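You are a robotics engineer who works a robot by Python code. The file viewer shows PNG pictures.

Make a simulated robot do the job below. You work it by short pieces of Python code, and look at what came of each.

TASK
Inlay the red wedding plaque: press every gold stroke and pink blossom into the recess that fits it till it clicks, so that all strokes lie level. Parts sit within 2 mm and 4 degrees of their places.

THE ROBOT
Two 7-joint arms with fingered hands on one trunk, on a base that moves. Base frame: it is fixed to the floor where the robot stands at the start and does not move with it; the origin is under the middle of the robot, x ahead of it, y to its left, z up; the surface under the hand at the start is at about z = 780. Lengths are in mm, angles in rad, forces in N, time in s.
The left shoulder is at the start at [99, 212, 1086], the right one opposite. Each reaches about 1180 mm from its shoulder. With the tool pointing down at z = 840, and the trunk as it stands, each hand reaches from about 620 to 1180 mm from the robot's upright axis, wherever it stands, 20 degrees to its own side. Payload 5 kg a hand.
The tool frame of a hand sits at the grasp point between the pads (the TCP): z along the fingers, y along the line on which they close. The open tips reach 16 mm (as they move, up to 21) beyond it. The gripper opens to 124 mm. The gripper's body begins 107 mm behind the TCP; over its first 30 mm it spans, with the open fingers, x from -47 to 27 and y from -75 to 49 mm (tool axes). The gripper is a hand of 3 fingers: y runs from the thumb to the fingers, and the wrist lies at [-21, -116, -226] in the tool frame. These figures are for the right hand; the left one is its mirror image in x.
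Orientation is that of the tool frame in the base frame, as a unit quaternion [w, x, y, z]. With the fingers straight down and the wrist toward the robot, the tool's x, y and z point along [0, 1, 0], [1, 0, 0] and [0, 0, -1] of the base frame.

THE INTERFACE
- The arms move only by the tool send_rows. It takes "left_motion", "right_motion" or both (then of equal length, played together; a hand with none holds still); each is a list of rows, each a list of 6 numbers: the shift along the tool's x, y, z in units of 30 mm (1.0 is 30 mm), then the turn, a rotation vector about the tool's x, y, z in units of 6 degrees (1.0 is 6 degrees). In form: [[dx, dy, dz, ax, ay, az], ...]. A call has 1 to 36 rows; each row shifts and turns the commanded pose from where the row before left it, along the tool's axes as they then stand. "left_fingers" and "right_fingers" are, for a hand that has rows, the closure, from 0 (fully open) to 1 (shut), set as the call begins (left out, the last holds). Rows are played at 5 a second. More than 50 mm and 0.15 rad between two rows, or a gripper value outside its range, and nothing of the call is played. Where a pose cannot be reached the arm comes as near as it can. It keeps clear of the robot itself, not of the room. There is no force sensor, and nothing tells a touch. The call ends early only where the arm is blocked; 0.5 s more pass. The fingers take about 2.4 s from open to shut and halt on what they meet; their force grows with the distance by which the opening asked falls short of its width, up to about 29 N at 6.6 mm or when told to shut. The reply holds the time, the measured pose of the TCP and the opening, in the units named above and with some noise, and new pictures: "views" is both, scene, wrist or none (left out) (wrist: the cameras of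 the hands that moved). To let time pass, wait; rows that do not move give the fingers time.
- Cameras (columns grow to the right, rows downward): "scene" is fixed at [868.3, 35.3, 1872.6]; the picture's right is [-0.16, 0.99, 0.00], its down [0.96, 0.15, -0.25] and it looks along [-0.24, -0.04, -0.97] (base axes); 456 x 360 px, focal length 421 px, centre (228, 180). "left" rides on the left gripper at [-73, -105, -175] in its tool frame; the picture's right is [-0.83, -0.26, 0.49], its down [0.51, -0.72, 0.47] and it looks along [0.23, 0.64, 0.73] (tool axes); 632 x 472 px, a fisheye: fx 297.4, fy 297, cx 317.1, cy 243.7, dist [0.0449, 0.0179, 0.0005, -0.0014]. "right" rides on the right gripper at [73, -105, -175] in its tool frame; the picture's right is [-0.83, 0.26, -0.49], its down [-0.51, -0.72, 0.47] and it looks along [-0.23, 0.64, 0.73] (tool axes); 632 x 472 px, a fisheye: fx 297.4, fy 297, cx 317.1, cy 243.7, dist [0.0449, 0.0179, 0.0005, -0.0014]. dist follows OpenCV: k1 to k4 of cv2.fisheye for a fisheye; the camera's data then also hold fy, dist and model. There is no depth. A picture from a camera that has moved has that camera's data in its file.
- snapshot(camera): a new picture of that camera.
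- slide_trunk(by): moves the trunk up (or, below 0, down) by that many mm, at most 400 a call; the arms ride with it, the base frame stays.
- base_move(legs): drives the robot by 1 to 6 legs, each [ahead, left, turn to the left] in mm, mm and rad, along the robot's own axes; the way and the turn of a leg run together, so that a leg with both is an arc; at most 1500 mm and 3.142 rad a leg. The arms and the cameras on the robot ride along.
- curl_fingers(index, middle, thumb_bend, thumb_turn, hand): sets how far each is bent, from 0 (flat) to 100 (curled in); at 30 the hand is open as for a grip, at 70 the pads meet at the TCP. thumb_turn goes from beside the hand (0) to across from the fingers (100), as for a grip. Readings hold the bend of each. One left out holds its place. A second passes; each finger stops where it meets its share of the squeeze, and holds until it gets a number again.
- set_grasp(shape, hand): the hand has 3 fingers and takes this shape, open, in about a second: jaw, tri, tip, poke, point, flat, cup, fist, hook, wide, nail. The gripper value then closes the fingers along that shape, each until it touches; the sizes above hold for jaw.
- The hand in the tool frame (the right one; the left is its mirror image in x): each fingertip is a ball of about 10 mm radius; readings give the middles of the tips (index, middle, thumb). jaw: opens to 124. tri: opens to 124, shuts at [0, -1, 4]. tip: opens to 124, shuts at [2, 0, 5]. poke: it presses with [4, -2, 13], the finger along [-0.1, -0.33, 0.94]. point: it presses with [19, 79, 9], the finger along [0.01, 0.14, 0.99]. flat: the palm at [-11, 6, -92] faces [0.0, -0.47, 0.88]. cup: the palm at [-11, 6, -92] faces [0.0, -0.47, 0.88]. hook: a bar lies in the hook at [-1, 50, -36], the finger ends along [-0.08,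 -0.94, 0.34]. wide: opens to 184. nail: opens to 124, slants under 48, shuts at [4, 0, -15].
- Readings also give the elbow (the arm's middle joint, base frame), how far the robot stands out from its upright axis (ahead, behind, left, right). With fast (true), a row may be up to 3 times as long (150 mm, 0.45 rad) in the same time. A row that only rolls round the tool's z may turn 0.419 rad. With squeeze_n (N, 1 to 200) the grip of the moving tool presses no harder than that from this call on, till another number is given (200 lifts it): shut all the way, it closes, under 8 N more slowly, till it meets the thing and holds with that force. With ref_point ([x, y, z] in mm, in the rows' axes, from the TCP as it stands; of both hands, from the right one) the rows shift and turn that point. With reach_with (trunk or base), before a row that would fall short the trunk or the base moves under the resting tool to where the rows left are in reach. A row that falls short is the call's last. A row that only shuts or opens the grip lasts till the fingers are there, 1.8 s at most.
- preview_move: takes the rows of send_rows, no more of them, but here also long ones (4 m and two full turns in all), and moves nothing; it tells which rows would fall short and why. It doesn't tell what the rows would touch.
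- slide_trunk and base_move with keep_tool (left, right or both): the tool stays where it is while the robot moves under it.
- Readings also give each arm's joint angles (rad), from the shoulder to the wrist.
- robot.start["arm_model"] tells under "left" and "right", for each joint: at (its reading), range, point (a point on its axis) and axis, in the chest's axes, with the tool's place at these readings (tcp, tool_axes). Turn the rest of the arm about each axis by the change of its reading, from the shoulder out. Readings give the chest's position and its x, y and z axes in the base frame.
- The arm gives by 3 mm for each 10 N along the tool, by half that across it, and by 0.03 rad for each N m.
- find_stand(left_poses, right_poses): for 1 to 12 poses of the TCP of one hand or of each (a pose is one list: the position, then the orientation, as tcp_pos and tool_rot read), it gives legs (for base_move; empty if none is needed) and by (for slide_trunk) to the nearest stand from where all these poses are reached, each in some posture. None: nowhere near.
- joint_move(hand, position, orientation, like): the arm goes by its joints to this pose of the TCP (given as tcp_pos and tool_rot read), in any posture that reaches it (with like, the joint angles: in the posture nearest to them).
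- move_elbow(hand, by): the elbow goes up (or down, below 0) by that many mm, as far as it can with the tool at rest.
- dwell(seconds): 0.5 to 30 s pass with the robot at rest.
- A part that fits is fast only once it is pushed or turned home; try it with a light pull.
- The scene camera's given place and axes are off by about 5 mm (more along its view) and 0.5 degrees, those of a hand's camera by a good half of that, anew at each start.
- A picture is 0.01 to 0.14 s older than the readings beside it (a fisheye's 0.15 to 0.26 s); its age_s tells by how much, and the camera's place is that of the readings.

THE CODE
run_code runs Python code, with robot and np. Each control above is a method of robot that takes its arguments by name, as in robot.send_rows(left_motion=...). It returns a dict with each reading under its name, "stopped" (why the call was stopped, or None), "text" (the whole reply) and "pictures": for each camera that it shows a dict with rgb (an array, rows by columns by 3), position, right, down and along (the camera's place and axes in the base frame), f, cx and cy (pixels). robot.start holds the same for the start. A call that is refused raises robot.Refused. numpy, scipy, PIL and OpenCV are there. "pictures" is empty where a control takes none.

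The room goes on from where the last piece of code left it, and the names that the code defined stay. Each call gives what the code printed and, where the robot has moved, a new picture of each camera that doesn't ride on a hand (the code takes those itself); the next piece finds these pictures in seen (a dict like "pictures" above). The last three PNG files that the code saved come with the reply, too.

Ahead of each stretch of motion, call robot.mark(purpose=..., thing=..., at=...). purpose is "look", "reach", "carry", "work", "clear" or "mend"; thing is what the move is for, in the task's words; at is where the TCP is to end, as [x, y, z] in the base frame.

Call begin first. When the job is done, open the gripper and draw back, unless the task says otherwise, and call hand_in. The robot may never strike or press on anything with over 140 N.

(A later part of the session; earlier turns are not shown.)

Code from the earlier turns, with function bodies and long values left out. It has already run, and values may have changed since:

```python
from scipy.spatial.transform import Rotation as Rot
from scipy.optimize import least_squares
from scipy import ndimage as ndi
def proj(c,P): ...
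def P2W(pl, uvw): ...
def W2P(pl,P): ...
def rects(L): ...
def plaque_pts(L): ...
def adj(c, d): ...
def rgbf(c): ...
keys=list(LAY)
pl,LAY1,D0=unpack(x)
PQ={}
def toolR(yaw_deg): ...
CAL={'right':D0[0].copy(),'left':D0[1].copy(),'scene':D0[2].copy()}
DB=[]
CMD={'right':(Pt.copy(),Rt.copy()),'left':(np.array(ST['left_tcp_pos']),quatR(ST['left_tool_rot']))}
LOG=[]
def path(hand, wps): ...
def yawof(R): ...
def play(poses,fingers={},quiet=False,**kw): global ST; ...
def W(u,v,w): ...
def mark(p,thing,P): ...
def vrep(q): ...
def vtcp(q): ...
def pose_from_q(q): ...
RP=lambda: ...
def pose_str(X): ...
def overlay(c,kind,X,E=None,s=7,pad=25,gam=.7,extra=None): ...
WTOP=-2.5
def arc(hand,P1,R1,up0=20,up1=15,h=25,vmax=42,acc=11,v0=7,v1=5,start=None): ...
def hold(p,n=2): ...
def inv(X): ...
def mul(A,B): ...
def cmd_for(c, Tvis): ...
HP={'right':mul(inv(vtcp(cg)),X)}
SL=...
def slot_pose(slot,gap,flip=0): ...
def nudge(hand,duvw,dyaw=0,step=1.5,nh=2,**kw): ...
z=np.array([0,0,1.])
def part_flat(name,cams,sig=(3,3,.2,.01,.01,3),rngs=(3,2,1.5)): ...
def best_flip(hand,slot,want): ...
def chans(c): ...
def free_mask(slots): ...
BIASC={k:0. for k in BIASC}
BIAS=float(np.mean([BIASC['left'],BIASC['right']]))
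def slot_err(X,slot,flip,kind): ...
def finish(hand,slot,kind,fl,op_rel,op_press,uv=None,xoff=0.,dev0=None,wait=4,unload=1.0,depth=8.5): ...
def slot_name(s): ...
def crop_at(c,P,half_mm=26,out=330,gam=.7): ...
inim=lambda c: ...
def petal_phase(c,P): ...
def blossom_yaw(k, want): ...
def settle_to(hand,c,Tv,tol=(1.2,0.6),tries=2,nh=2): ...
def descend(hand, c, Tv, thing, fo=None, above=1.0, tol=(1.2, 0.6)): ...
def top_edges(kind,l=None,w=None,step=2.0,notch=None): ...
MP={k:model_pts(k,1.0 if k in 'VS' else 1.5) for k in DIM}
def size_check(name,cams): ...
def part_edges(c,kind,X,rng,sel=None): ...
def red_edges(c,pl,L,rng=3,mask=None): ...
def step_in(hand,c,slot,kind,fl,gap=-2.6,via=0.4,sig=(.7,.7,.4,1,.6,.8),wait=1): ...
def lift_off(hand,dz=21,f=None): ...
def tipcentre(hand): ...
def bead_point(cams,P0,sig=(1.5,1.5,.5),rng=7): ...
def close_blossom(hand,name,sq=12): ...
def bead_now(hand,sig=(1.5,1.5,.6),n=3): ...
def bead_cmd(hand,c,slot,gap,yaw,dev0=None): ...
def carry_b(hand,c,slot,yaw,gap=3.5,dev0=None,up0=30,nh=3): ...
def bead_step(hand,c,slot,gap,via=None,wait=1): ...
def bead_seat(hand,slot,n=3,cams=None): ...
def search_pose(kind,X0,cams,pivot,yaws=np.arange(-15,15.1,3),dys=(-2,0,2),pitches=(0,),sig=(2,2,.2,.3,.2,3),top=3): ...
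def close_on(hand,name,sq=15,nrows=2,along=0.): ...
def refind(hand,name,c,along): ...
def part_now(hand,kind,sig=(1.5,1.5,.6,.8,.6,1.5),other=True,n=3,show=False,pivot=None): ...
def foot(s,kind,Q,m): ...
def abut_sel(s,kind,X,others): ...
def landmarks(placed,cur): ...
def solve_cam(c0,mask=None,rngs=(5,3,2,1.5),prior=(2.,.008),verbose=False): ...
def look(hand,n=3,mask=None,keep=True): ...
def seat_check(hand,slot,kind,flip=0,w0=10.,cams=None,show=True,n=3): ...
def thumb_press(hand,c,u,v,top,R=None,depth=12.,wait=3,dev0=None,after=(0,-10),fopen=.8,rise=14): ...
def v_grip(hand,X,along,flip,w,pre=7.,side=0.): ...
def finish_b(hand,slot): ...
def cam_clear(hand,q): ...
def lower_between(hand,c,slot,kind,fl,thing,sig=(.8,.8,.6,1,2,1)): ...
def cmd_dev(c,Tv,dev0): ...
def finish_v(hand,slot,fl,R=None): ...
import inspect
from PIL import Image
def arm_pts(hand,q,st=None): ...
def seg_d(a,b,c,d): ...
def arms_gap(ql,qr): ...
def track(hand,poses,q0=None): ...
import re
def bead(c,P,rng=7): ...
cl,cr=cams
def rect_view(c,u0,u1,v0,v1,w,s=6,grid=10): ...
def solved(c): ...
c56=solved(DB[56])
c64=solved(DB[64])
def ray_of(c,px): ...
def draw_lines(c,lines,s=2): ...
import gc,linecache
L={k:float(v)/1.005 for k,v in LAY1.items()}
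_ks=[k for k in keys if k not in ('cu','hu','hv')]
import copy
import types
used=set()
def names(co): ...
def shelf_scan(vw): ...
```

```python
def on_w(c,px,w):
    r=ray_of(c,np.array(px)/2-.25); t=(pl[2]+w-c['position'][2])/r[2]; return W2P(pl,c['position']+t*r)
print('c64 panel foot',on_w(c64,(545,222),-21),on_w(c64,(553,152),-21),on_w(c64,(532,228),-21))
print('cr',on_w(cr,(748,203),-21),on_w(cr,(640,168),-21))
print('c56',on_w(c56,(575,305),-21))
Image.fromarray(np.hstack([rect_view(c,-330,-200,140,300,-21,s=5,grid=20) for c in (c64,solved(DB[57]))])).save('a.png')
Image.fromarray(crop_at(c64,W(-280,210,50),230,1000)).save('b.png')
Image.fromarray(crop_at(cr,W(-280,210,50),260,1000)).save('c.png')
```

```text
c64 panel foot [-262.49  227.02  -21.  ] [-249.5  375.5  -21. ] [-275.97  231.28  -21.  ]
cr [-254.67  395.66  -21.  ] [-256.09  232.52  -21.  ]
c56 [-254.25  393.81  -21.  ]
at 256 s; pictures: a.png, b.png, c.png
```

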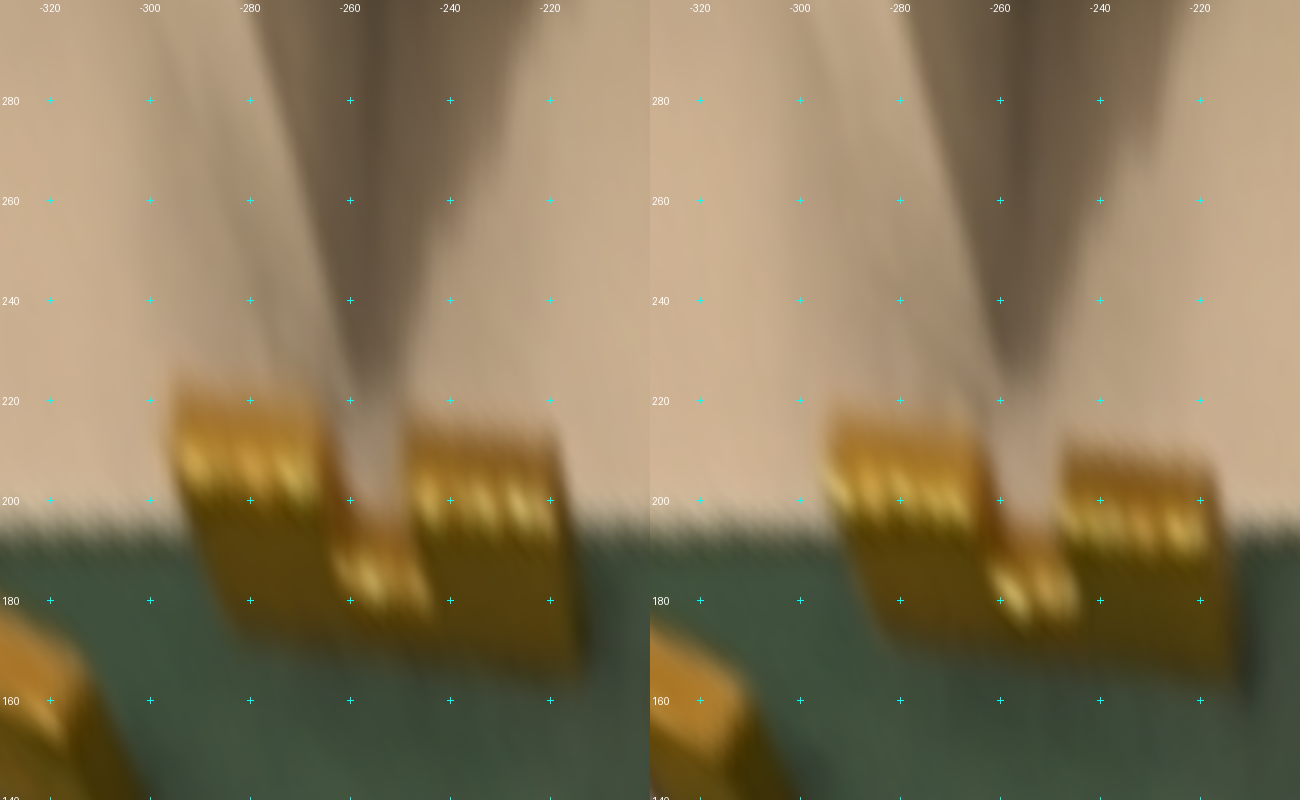

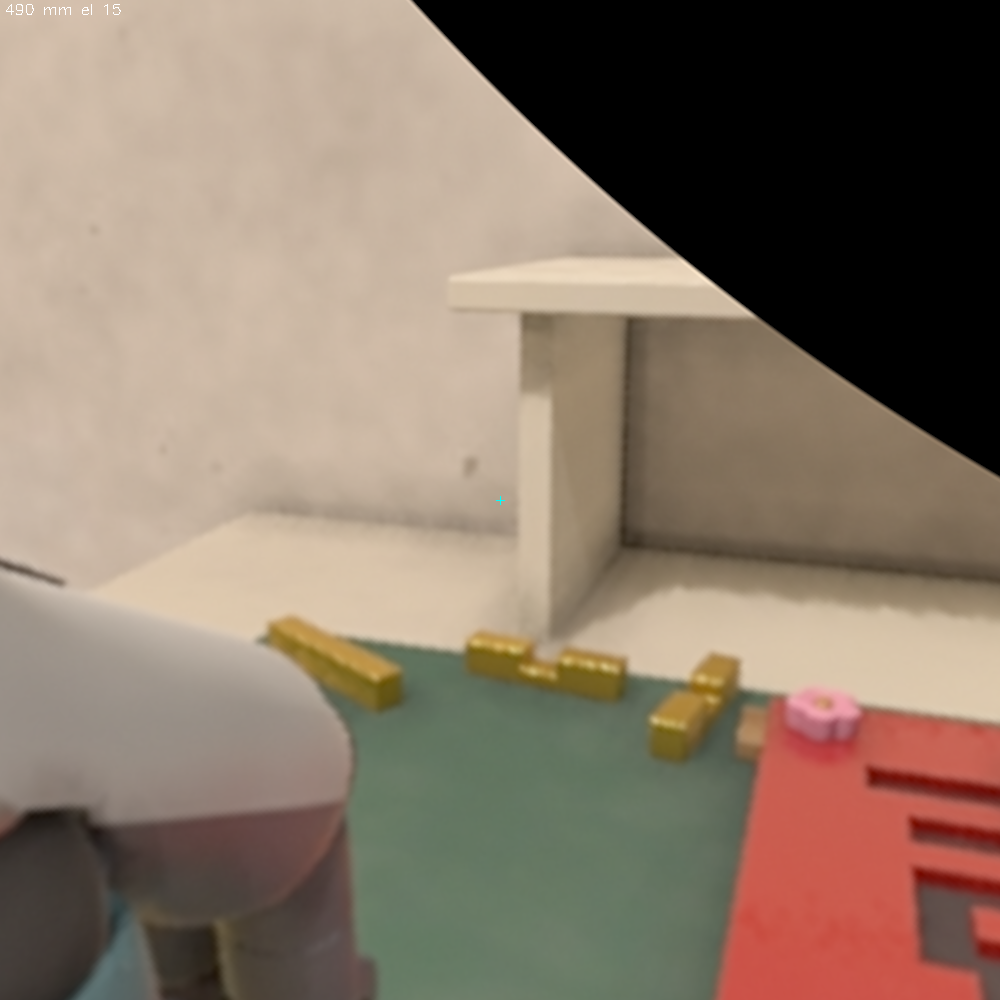

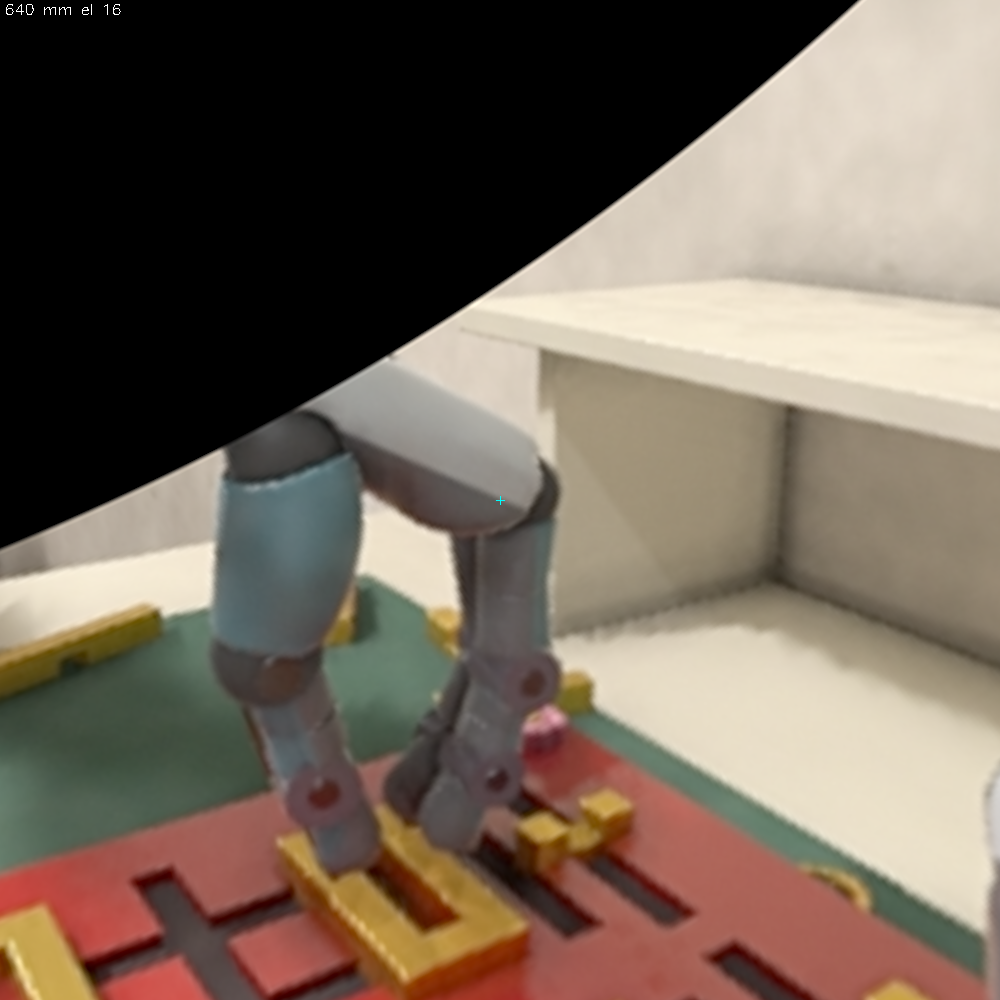

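```python
def tiltR(yaw,tx=0,ty=0): return toolR(yaw)@Rot.from_euler('XY',[-tx,ty],degrees=True).as_matrix()
# generous outline of the left hand (tool axes): back of the hand, knuckles, finger backs
def hand_pts(hand):
    prof=[(15,12),(35,0),(50,-20),(56,-45),(58,-85),(55,-100),(49,-108),(41,-114),(26,-121.5),(0,-134),(-40,-158),(-75,-185)]
    out=[]
    for (y0,z0),(y1,z1) in zip(prof[:-1],prof[1:]):
        for t in (0,.25,.5,.75):
            y,zz=y0+(y1-y0)*t,z0+(z1-z0)*t
            xs=(-22,5,30) if zz>-100 else ((-27,5,37) if y>10 else (-27,10,50))
            out+=[(x,y,zz) for x in xs]
    out+=[(x,y,zz) for x in (-30,50) for y in (-75,-40,0) for zz in (-107,-122,-137)]+[(x,y,zz) for x in (-30,62) for y in (-110,-80,-50) for zz in (-150,-165,-180)]
    Pn=np.array(out,float)
    if hand=='right': Pn[:,0]*=-1
    return Pn
def box_d(Qp,lo,hi):
    d=np.maximum(np.maximum(np.array(lo)-Qp,Qp-np.array(hi)),0); return np.linalg.norm(d,axis=1).min()
def shelf_gap(hand,Tp):
    Qp=W2P(pl,Tp[0]+hand_pts(hand)@Tp[1].T); Cm=W2P(pl,Tp[0]+Tp[1]@[73 if hand=='right' else -73,-105,-175])[None]
    return round(box_d(Qp,(-302,196,137),(302,400,153)),1),round(box_d(Qp,(-272,214,-25),(-254,400,140)),1),round(box_d(Cm,(-302,196,137),(302,400,153)))
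Xa=pose_from_q(PQ['Va']); Pg=W2P(pl,Xa[0]+Xa[1]@[20,0,0]); print(Pg)
A0=(W(Pg[0],128,26),tiltR(-3,14)); A1=(W(Pg[0],Pg[1]-.5,13),tiltR(-3,14)); A2=(W(Pg[0],Pg[1]+.5,1.9),tiltR(-3,4))
for Tp in (A0,A1,A2,(A2[0]+6*z,A2[1])): print(shelf_gap('left',Tp))
p=arc('left',*A0,up0=6,up1=12,h=4); print([np.round(W2P(pl,a[0])) for a in p],[shelf_gap('left',a) for a in p])
qs=track('left',p+[A1,A2]); print(qs[-3],qs[-1],cam_clear('left',qs[-1]))
Xb=pose_from_q(PQ['Vb']); Pb=W2P(pl,Xb[0]+Xb[1]@[20,0,0])
for ty in (-18,18):
    for w_ in (2,20):
        Tp=(W(Pb[0],Pb[1],w_),tiltR(-94,0,ty)); q_=track('left',[(Tp[0],tiltR(-45)),Tp],qs[-1])[-1]; print(ty,w_,W2P(pl,Tp[0]+Tp[1]@[0,0,-100]),shelf_gap('left',Tp),q_,cam_clear('left',q_))
```

```text
[-226.58  165.38   -2.93]
(np.float64(34.0), np.float64(40.8), 217)
(np.float64(10.7), np.float64(3.9), 179)
(np.float64(15.3), np.float64(0.0), 152)
(np.float64(9.8), np.float64(0.0), 152)
[array([-63.,  27.,  42.]), array([-73.,  34.,  43.]), array([-89.,  43.,  43.]), array([-109.,   56.,   44.]), array([-135.,   71.,   44.]), array([-163.,   89.,   44.]), array([-188.,  104.,   43.]), array([-208.,  117.,   42.]), array([-223.,  126.,   40.]), array([-227.,  128.,   32.]), array([-227.,  128.,   26.])] [(np.float64(111.5), np.float64(203.2), 282), (np.float64(106.8), np.float64(192.7), 280), (np.float64(99.0), np.float64(176.5), 274), (np.float64(88.5), np.float64(155.0), 266), (np.float64(75.5), np.float64(128.4), 256), (np.float64(60.8), np.float64(97.3), 243), (np.float64(48.2), np.float64(71.9), 233), (np.float64(38.5), np.float64(53.7), 224), (np.float64(31.9), np.float64(42.9), 219), (np.float64(32.0), np.float64(40.8), 217), (np.float64(34.0), np.float64(40.8), 217)]
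[ 1.84  0.74 -1.21  1.74  0.55 -1.27  1.1 ] [ 1.89  0.66 -1.22  1.51  0.74 -1.26  0.95] 107.5255736220779
-18 2 [-172.73  201.16   97.11] (np.float64(0.0), np.float64(4.9), 51) [ 2.12  0.07 -1.07  0.06  1.74 -1.73 -1.36] 31.020882246732516
-18 20 [-172.73  201.16  115.11] (np.float64(0.0), np.float64(6.3), 65) [ 2.14  0.07 -1.07  0.05  1.74 -1.75 -1.35] 29.20738572885019
18 2 [-177.04  139.51   97.11] (np.float64(11.2), np.float64(24.6), 142) [ 1.86  0.54 -1.04  1.17  1.55 -1.17 -1.11] 81.72091712863798
18 20 [-177.04  139.51  115.11] (np.float64(6.0), np.float64(24.6), 142) [ 1.88  0.54 -1.04  1.18  1.56 -1.19 -1.1 ] 80.71066492333465
at 256 s; pictures: none, as the robot has not moved
```

```python
mark('reach','gold upright stroke under the shelf',A2[0])
ST=robot.set_grasp(shape='tip',hand='left')
A0=(W(Pg[0]+1,128,26),tiltR(-6,14)); p=arc('left',*A0,up0=7,up1=12,h=4)
play({'left':hold(p,2)},{'left':1-23/124})
cl=look('left',3); vrep(cl); cr=look('right',3); vrep(cr)
Xa,inf=part_flat('Va',[cl,cr]); Xb,inf2=part_flat('Vb',[cl,cr])
Image.fromarray(overlay(cl,'V',Xa,inf['E'][0],s=6)).save('a.png')
draw_lines(cl,[((-302,197.5,w),(302,197.5,w)) for w in (138,150)]+[((u,216,-21),(u,216,138)) for u in (-255,-271)]).save('b.png')
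Image.fromarray(crop_at(cr,W(-230,170,60),260,1000)).save('c.png')
```

```text
left t=259.4 tcp [-224.54  126.18   27.28] yaw -6.01 dev [ 1.04 -1.82  1.28] [-0.17  0.22 -0.03] w 23.5 tips [[-1.9, 21.6, 4.5], [13.2, -4.8, -56.9], [-0.8, -22.7, 3.4]]  
 vis tcp [-224.76  126.55   25.91] yaw -6.11 dev [ 0.83 -1.45 -0.09] [-0.18  0.3  -0.13] n 363 rms 0.09
 vis tcp [193.2   -5.53  46.08] yaw 49.95 dev [-1.8  -0.53 -1.92] [ 0.21 -0.06 -0.05] n 1237 rms 0.19
Va u -246.26 v 167.14 w -2.51 yaw -7.54 pitch -0.00 roll 0.00 [88, 127] rms 0.21
Vb u -178.37 v 150.18 w -2.41 yaw 79.10 pitch 0.00 roll -0.00 [152, 169] rms 0.16
at 259 s; pictures: scene, a.png, b.png, c.png
```

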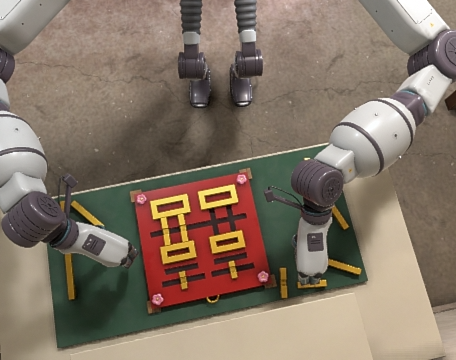

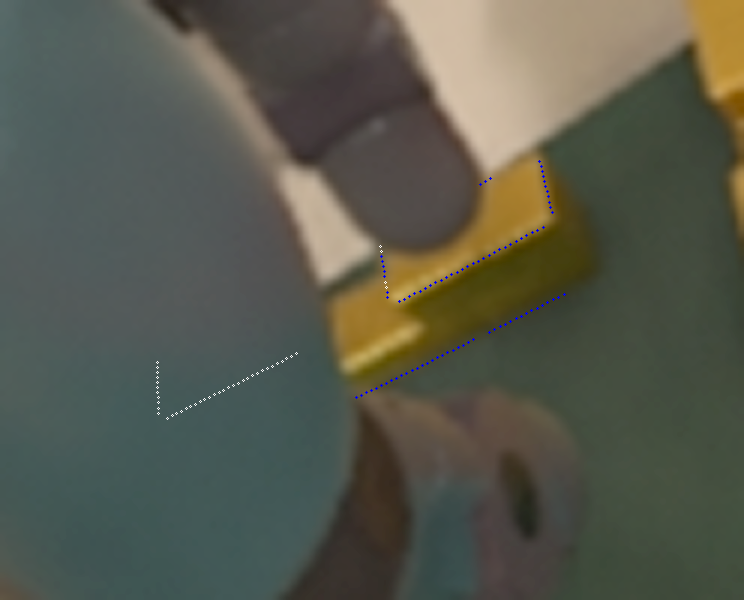

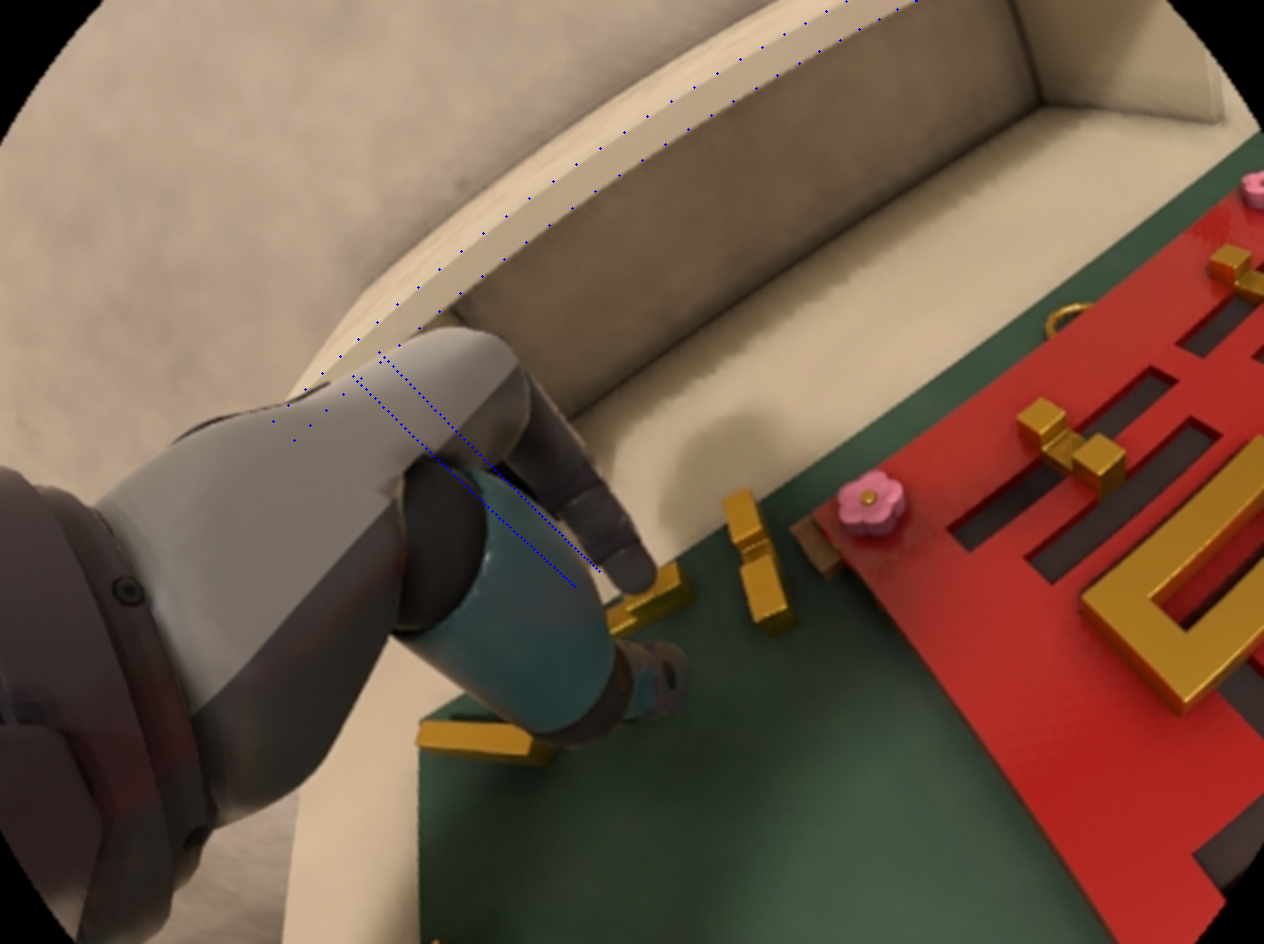

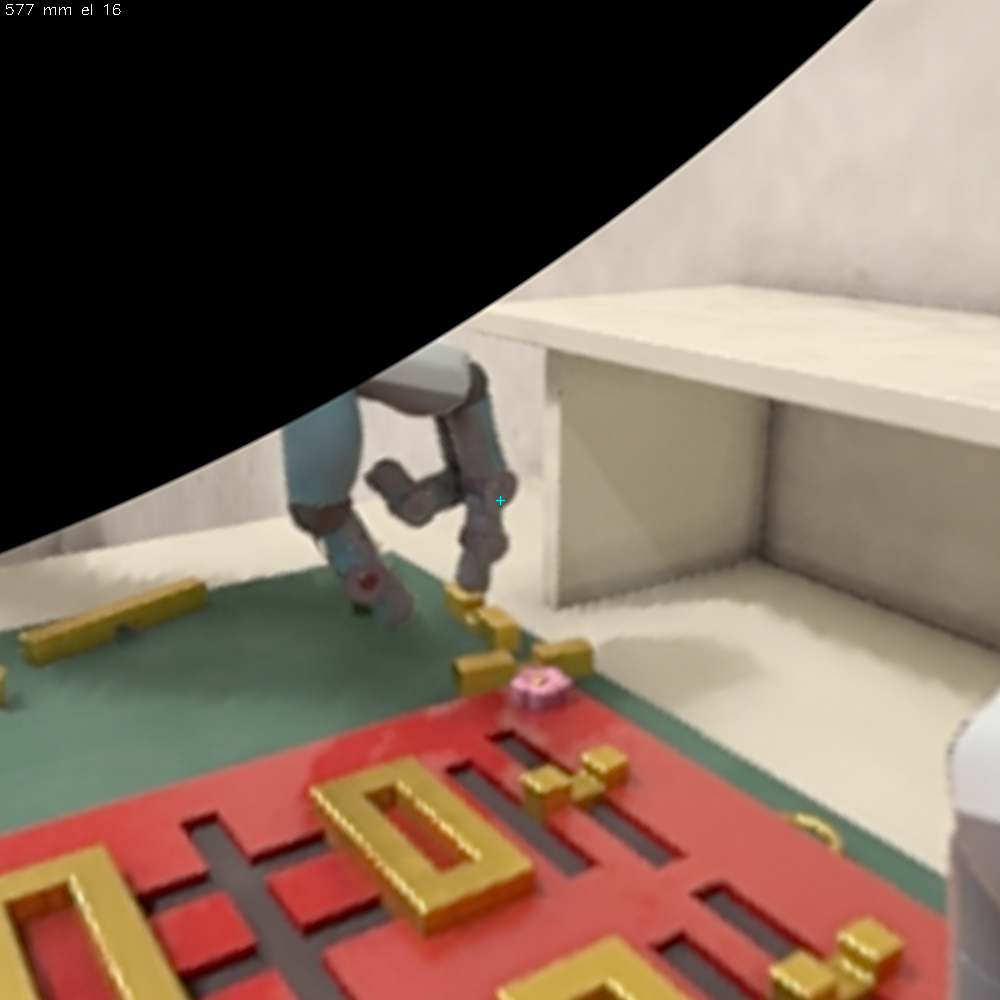

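```python
Pg=W2P(pl,Xa[0]+Xa[1]@[21,0,0]); R1=tiltR(-5,14); R2=tiltR(-4,4); R0_=toolR(-4)
A1=(W(Pg[0],Pg[1],14)+R0_@[1.3,-1.5,0],R1); A2=(W(Pg[0],Pg[1],2.1)+R0_@[1.3,0.5,0],R2)
C1=cmd_for(cl,A1); C2=cmd_for(cl,(A2[0]+1.2*z,A2[1])); C01=cmd_for(cl,(W(Pg[0],Pg[1]-16,16),R1))
p=path('left',[(C01[0],C01[1],9),(C1[0],C1[1],6),(C2[0],C2[1],2.4,.04)]); print(len(p),[shelf_gap('left',a)[0] for a in p])
play({'left':hold(p,2)})
cl=look('left',3,keep=False); vrep(cl); cr=look('right',3,keep=False); print(W2P(pl,A2[0]))
Image.fromarray(crop_at(cl,Xa[0],80,700)).save('a.png')
Image.fromarray(crop_at(cr,W(-230,170,60),260,1000)).save('c.png')
```

```text
11 [np.float64(27.9), np.float64(22.6), np.float64(17.9), np.float64(14.7), np.float64(12.2), np.float64(9.6), np.float64(9.7), np.float64(10.5), np.float64(11.2), np.float64(12.6), np.float64(13.7)]
left t=262.0 tcp [-226.45  166.18    5.78] yaw -3.90 dev [ 1.08 -0.25  2.39] [-0.07  0.05 -0.03] w 23.5 tips [[-1.9, 21.6, 4.5], [13.2, -4.8, -56.9], [-0.8, -22.7, 3.4]]  
 vis tcp [-226.81  165.99    2.26] yaw -3.97 dev [ 0.72 -0.44 -1.13] [-0.17 -0.11 -0.11] n 187 rms 0.13
[-226.7   164.97    2.1 ]
at 262 s; pictures: scene, a.png, c.png
```

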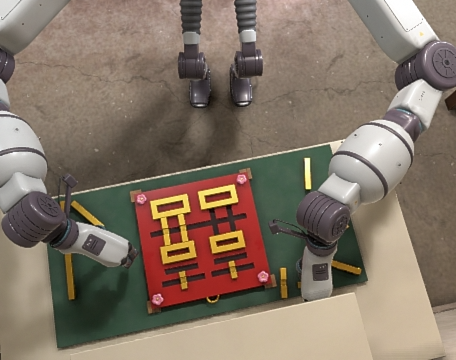

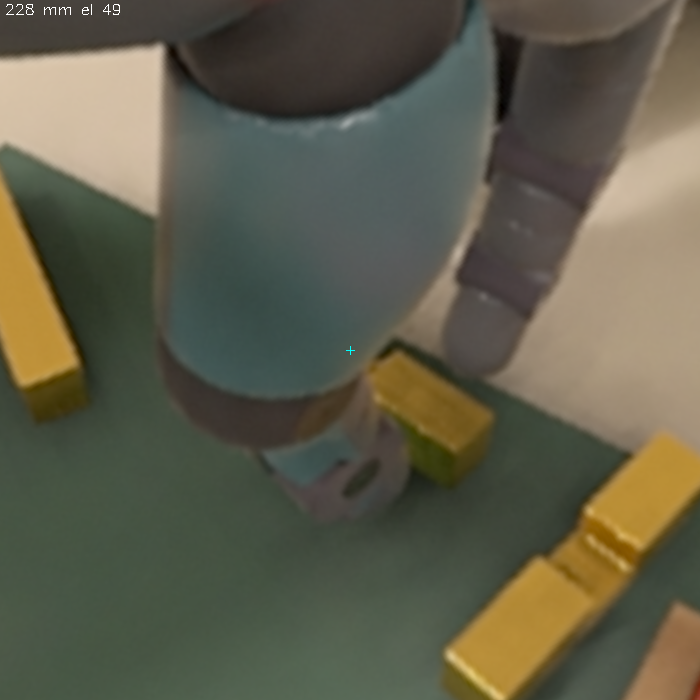

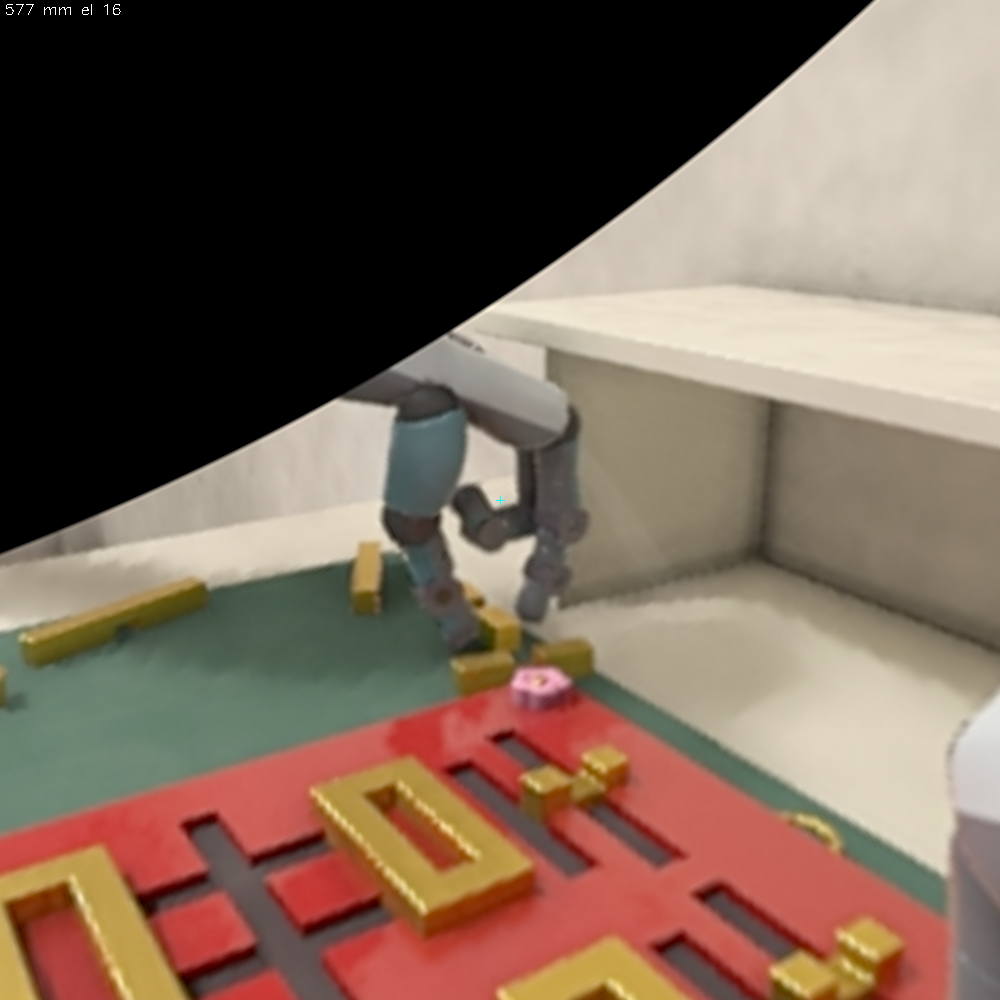

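```python
def solve_with(c,known,prior=(2.,.008),rngs=(4,3,2,1.5)):
    # camera from plaque edges plus loose parts of known pose
    raw=c['raw']; c0=adj(raw,CAL[raw['cam']]); d=c['dd'].copy(); Pp,N,K=plaque_pts(L); Pp=P2W(pl,Pp); pr=np.array([prior[0]]*3+[prior[1]]*3)
    lm=landmarks(*raw['lm']); cen=lm['P'].mean(0); MP['_lm']=dict(lm,P=lm['P']-cen)
    for rng in rngs:
        ca=adj(c0,d); e,n,ok=red_edges(ca,pl,L,min(rng,2),raw['mask']); Pa,ea,na,ba,sa=Pp[ok],e[ok],n[ok],np.full(ok.sum(),BIAS),np.where(K[ok]==2,.45,.3)
        for kind,X in [('_lm',(cen,np.eye(3)))]+known:
            e2,n2,o2,b2,s2=part_edges(ca,kind,X,rng if kind!='_lm' else 1.5); Pk=X[0]+MP[kind]['P']@X[1].T
            Pa,ea,na,ba,sa=np.r_[Pa,Pk[o2]],np.r_[ea,e2[o2]],np.r_[na,n2[o2]],np.r_[ba,b2[o2]],np.r_[sa,np.full(o2.sum(),.45)]
        f=lambda d: np.r_[(np.sum((proj(adj(c0,d),Pa)-ea)*na,1)-ba)/sa,d/pr*3]
        s=least_squares(f,d,loss='cauchy',x_scale=pr); d=s.x
    q=adj(c0,d); q['nfit']=len(Pa); q['rms']=float(np.median(np.abs(s.fun[:-6]*sa))*1.48); q['dd']=d; q['raw']=raw; return q
cl2=solve_with(cl,[('V',Xa),('V',Xb)]); vrep(cl2); print(cl['dd'],cl2['dd'])
r=robot.snapshot(camera='left'); print({k:r[k] for k in r if 'tcp' in k})
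im=Image.fromarray(np.clip(rgbf(cl),0,255).astype(np.uint8)); im.resize((im.width*2,im.height*2),Image.LANCZOS).save('b.png')
e_=part_edges(cl,'V',Xb,2); Image.fromarray(overlay(cl,'V',Xb,e_,s=6)).save('a.png')
print([(round(g[1],1),np.round(W2P(pl,g[3][0])-W2P(pl,g[2][0]),1)) for g in LOG[-4:]])
```

```text
vis tcp [-226.97  165.79    2.58] yaw -3.92 dev [ 0.56 -0.64 -0.81] [-0.1   0.04 -0.05] n 441 rms 0.19
[ 0.82  2.79  0.24  0.    0.   -0.01] [ 0.79  2.25  0.04  0.   -0.   -0.  ]
{}
[(252.1, array([ 1.8, -1.1,  0.9])), (255.5, array([ 1.4, -1.4,  0.4])), (259.4, array([ 1. , -1.8,  1.3])), (262.0, array([ 1.1, -0.2,  2.4]))]
at 262 s; pictures: b.png, a.png
```

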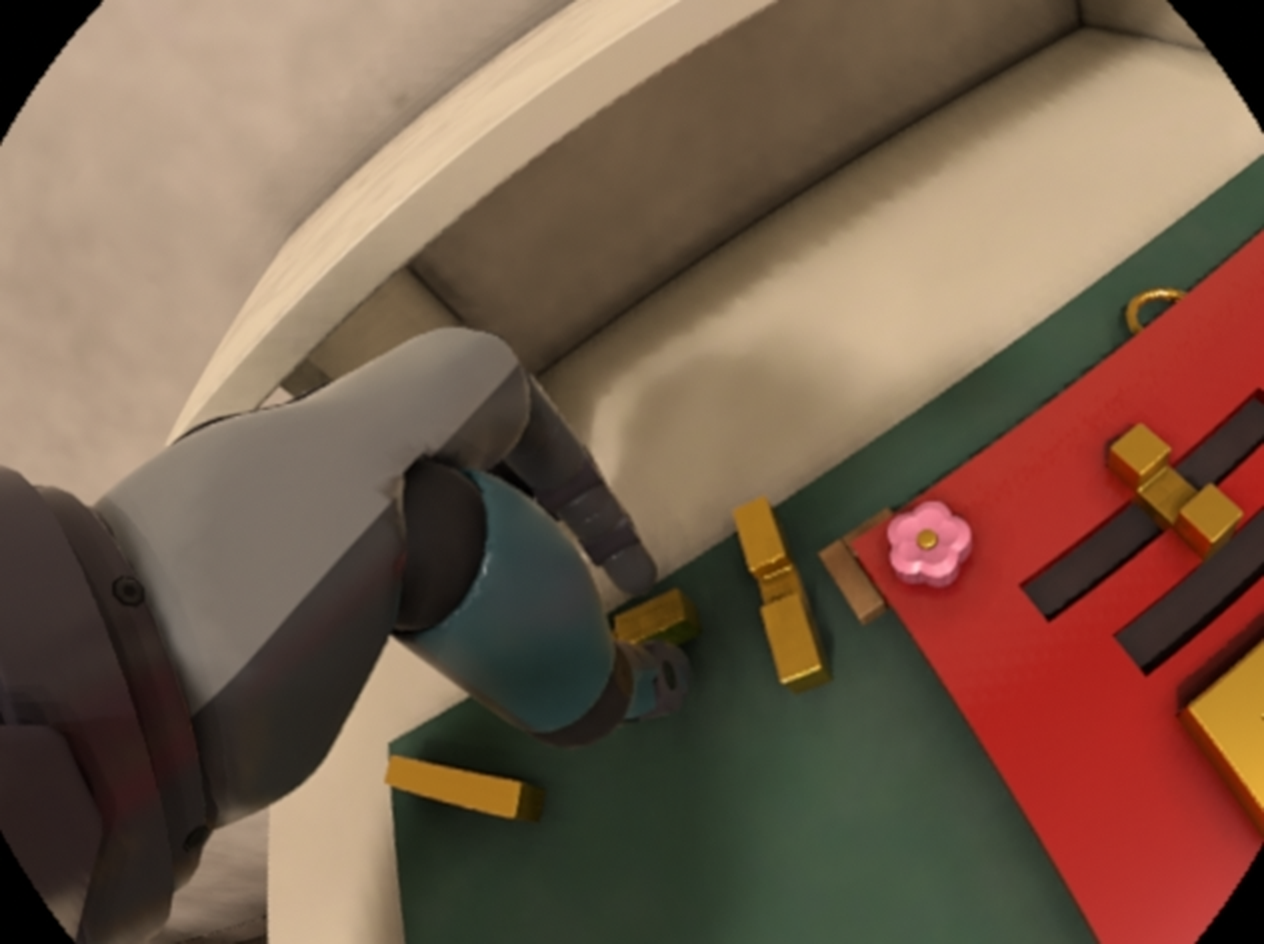

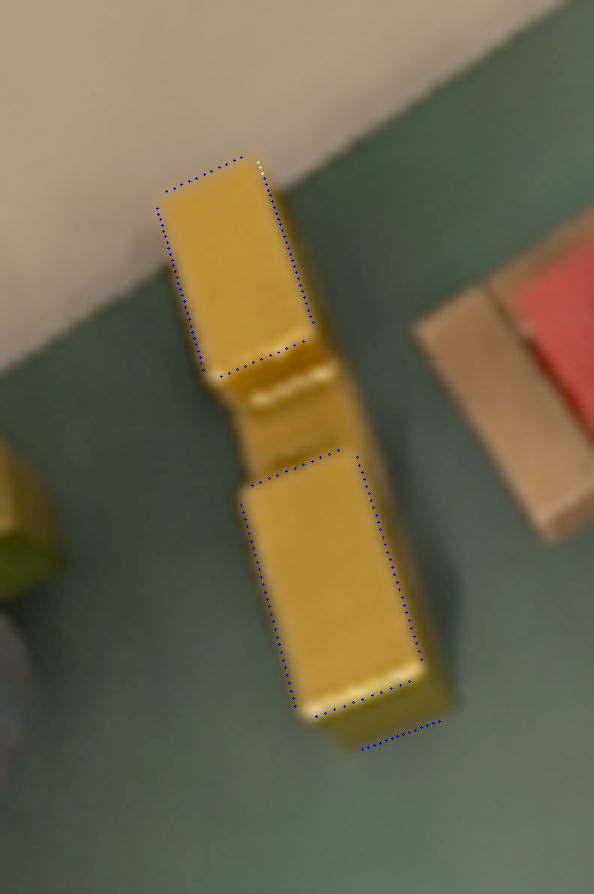

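```python
Pc_,Rc_=CMD['left']; Tn=(Pc_+RP()@[0,-.5,-.8],Rc_)
play({'left':[Tn]*3},{'left':1.0},squeeze_n=15)
cl=look('left',4,keep=False); vrep(cl); cl=solve_with(cl,[('V',Xb)]); vrep(cl); cr=look('right',3,keep=False)
q_=PQ['Va'].copy(); q_[3]=WTOP
X,inf=search_pose('V',pose_from_q(q_),[cl,cr],np.array([21,0,0.]),yaws=np.arange(-12,6.1,2),dys=(-1.5,0,1.5),sig=(2,2,.2,1.5,.2,3))
HP['left']=mul(inv(vtcp(cl)),X); print(pose_str(X),inf['n'],inf['rms'],HP['left'][0])
Image.fromarray(overlay(cl,'V',X,inf['E'][0],s=6)).save('a.png'); Image.fromarray(overlay(cr,'V',X,inf['E'][1],s=10)).save('b.png')
```

```text
left t=263.8 tcp [-225.93  164.7     2.88] yaw -3.90 dev [ 1.6  -1.22  0.29] [-0.07  0.05 -0.03] w 11.4 tips [[-3.6, 12.5, 4.8], [12.7, -3.6, -67.7], [-0.1, -14.8, 2.8]]  
 vis tcp [-226.91  165.42    2.07] yaw -4.10 dev [ 0.61 -0.51 -0.52] [-0.2   0.08 -0.23] n 189 rms 0.12
 vis tcp [-227.03  165.27    2.43] yaw -4.06 dev [ 0.49 -0.65 -0.16] [-0.1   0.15 -0.19] n 357 rms 0.15
u -245.43 v 168.45 w -2.48 yaw -10.79 pitch 0.02 roll -1.37 [35, 37] 0.30906629171899835 [18.57  1.51  5.04]
at 264 s; pictures: scene, a.png, b.png
```

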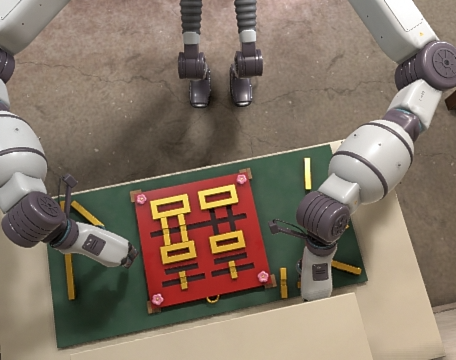

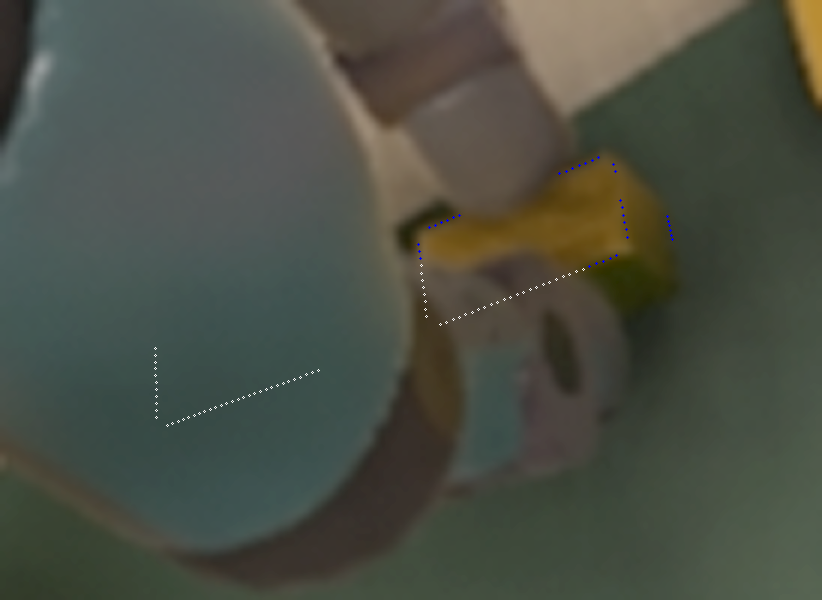

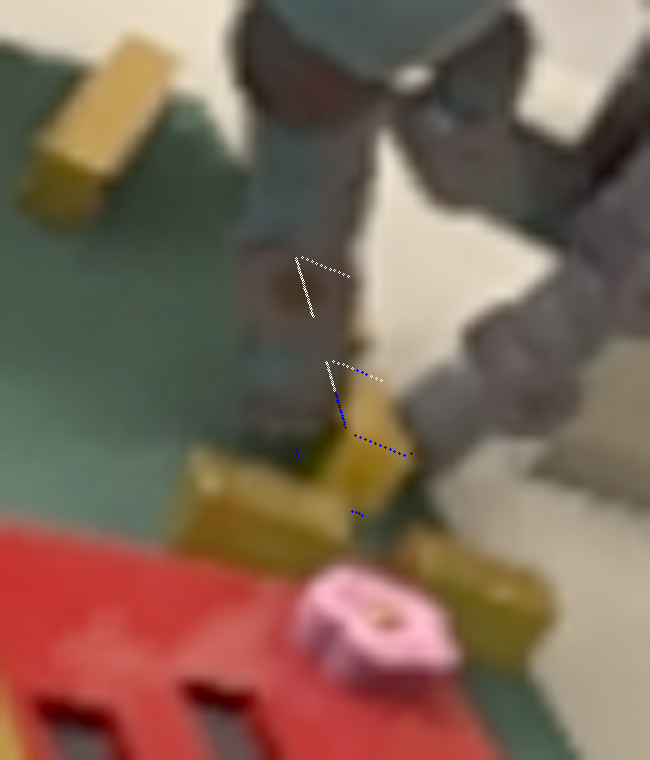

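```python
fl=best_flip('left','V1',-85); CUR={'V1':'V'}
Tv=mul(slot_pose('V1',16.5,fl),inv(HP['left'])); Tc=cmd_dev(cl,Tv,(0,-.8,.6)); print(fl,yawof(Tv[1]),W2P(pl,Tv[0]))
Pc_,Rc_=CMD['left']
p=[(Pc_+RP()@np.array(d,float),Rc_) for d in ((0,-.5,3),(0,-4,7.5),(0,-13,13),(1,-28,21),(4,-44,31))]
p+=arc('left',*Tc,up0=7,up1=9,h=5,v0=19,start=p[-1])
print([np.round(W2P(pl,a[0])) for a in p],min(shelf_gap('left',a)[0] for a in p))
qs=track('left',p); print(qs[-1],cam_clear('left',qs[-1]),min(arms_gap(q,np.array(ST['right_joint angles'])) for q in qs))
mark('carry','gold upright stroke',Tc[0])
play({'left':hold(p,3)})
cl,X,cams=part_now('left','V',sig=(1.5,1.5,.8,1.5,3,2),show=True,pivot=20 if (HP['left'][1].T@-HP['left'][0])[0]>0 else -20); print('  corner err %.2f, gap %.2f..%.2f'%slot_err(X,'V1',fl,'V'))
```

```text
180 -83.25688806130758 [-83.75 -50.56  36.92]
[array([-228.,  165.,    6.]), array([-228.,  162.,   10.]), array([-228.,  153.,   16.]), array([-227.,  138.,   24.]), array([-224.,  122.,   34.]), array([-220.,  117.,   43.]), array([-208.,  103.,   45.]), array([-194.,   85.,   47.]), array([-178.,   66.,   48.]), array([-162.,   47.,   48.]), array([-146.,   27.,   49.]), array([-130.,    7.,   49.]), array([-115.,  -12.,   48.]), array([-100.,  -29.,   48.]), array([-89., -44.,  47.]), array([-84., -50.,  43.]), array([-84., -50.,  36.])] 8.4
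[ 1.81  0.66 -1.1   1.74  1.53 -1.13 -0.34] 102.3708054753072 (np.float64(202.6831456028732), 3, 3)
left t=267.9 tcp [-82.43 -51.12  37.38] yaw -82.92 dev [ 1.31 -1.36  1.06] [0.01 0.2  0.15] w 11.4 tips [[-3.6, 12.5, 4.8], [12.7, -3.2, -71.1], [-1.1, -15.4, 3.0]]  
 vis tcp [-83.38 -51.92  37.57] yaw -82.96 dev [ 0.36 -2.16  1.25] [0.13 0.2  0.12] n 671 rms 0.14
 part u -83.69 v -33.95 w 31.34 yaw -89.05 pitch -0.97 roll 0.33 gap 15.84 [53, 148] rms 0.17 slip [ 0.7   0.01 -1.33] [ 0.57 -1.01  0.65] sd [0.13 0.25 0.2  0.8  0.35 0.54]
  corner err 2.44, gap 15.20..16.48
at 268 s; pictures: scene, a.png, b.png
```

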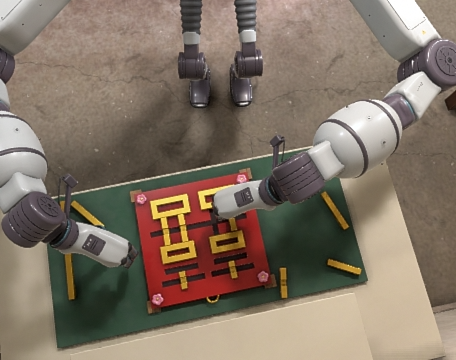

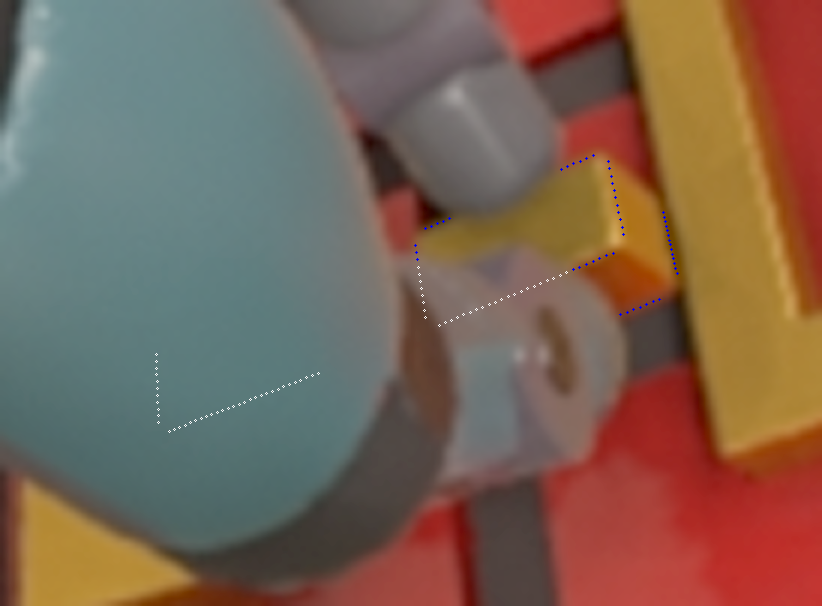

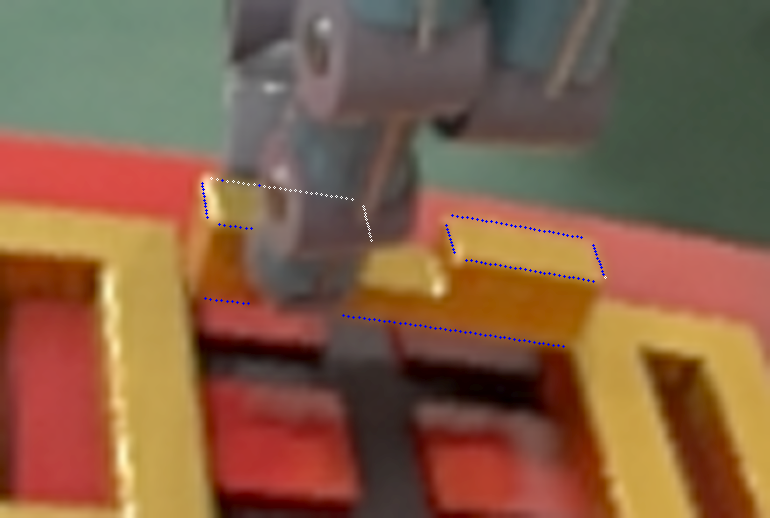

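```python
cl,X,cams,ok=lower_between('left',cl,'V1','V',fl,'gold upright stroke into its recess'); print(ok)
```

```text
vis tcp [-84.08 -49.54  33.68] yaw -84.06 dev [ 0.19 -1.72  1.5 ] [0.12 0.04 0.07] n 664 rms 0.15
 part u -84.23 v -31.43 w 27.72 yaw -89.75 pitch 0.10 roll 0.23 gap 12.22 [53, 151] rms 0.16 slip [-0.02 -0.12 -0.08] [ 0.17 -0.05  0.3 ] sd [0.13 0.22 0.17 0.68 0.32 0.46]
  corner err 0.53, gap 12.13..12.31
 vis tcp [-82.6  -49.84  21.97] yaw -84.04 dev [ 1.45 -1.57  0.78] [-0.05 -0.07  0.34] n 646 rms 0.14
 part u -83.35 v -31.96 w 16.15 yaw -88.44 pitch 0.25 roll 0.02 gap 0.65 [37, 130] rms 0.14 slip [ 0.21 -0.6   0.17] [-0.18  0.21  1.3 ] sd [0.15 0.25 0.19 0.69 0.42 0.49]
  corner err 1.58, gap 0.50..0.81
False
at 271 s; pictures: scene, a.png, b.png
```

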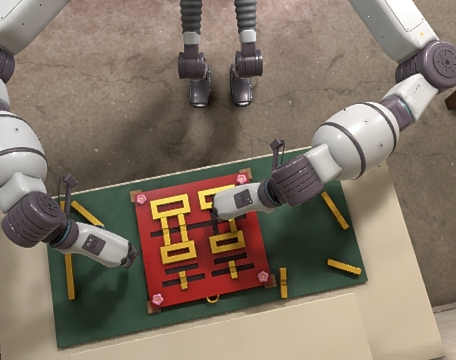

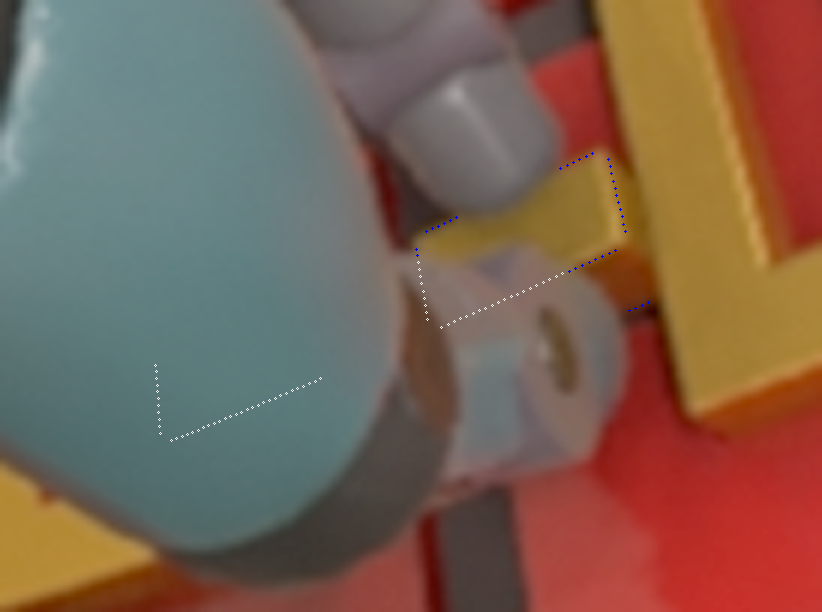

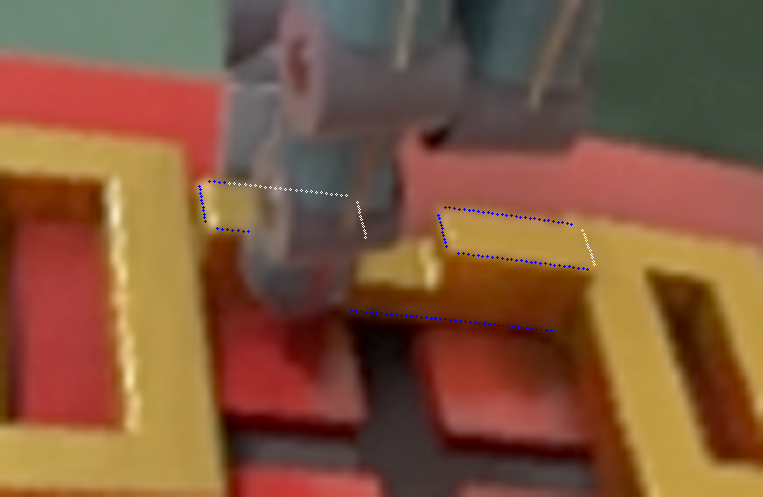

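```python
nudge('left',(-1.2,0,0),-0.6,step=1.5,nh=2,quiet=True)
cl,X,cams=part_now('left','V',sig=(.8,.8,.6,1,2,1),show=True); e,g0,g1=slot_err(X,'V1',fl,'V'); print(e,g0,g1)
if e<1.0:
    cl,X,cams=step_in('left',cl,'V1','V',fl,gap=-3.2,via=min(0.5,(g0+g1)/2),sig=(.8,.8,.6,1,2,1),wait=0 if e<.6 else 1)
```

```text
vis tcp [-83.65 -49.69  21.98] yaw -85.06 dev [ 1.6  -1.42  0.79] [-0.09 -0.05 -0.09] n 644 rms 0.14
 part u -84.12 v -31.93 w 15.80 yaw -89.38 pitch -0.70 roll 0.08 gap 0.30 [39, 122] rms 0.17 slip [ 0.14 -0.04 -0.35] [ 0.03 -0.92  0.08] sd [0.15 0.22 0.18 0.68 0.4  0.46]
0.5299069829648699 -0.14300262306082345 0.7509695603668405
 vis tcp [-83.84 -49.81  18.58] yaw -85.58 dev [ 1.42 -1.49  1.11] [0.17 0.18 0.07] n 646 rms 0.16
 part u -84.25 v -31.82 w 12.44 yaw -89.76 pitch -0.47 roll -0.17 gap -3.06 [32, 88] rms 0.16 slip [-0.17 -0.03 -0.15] [ 0.16 -0.35  0.08] sd [0.15 0.22 0.18 0.72 0.41 0.47]
  corner err 0.50, gap -3.37..-2.74
at 273 s; pictures: scene, a.png, b.png
```

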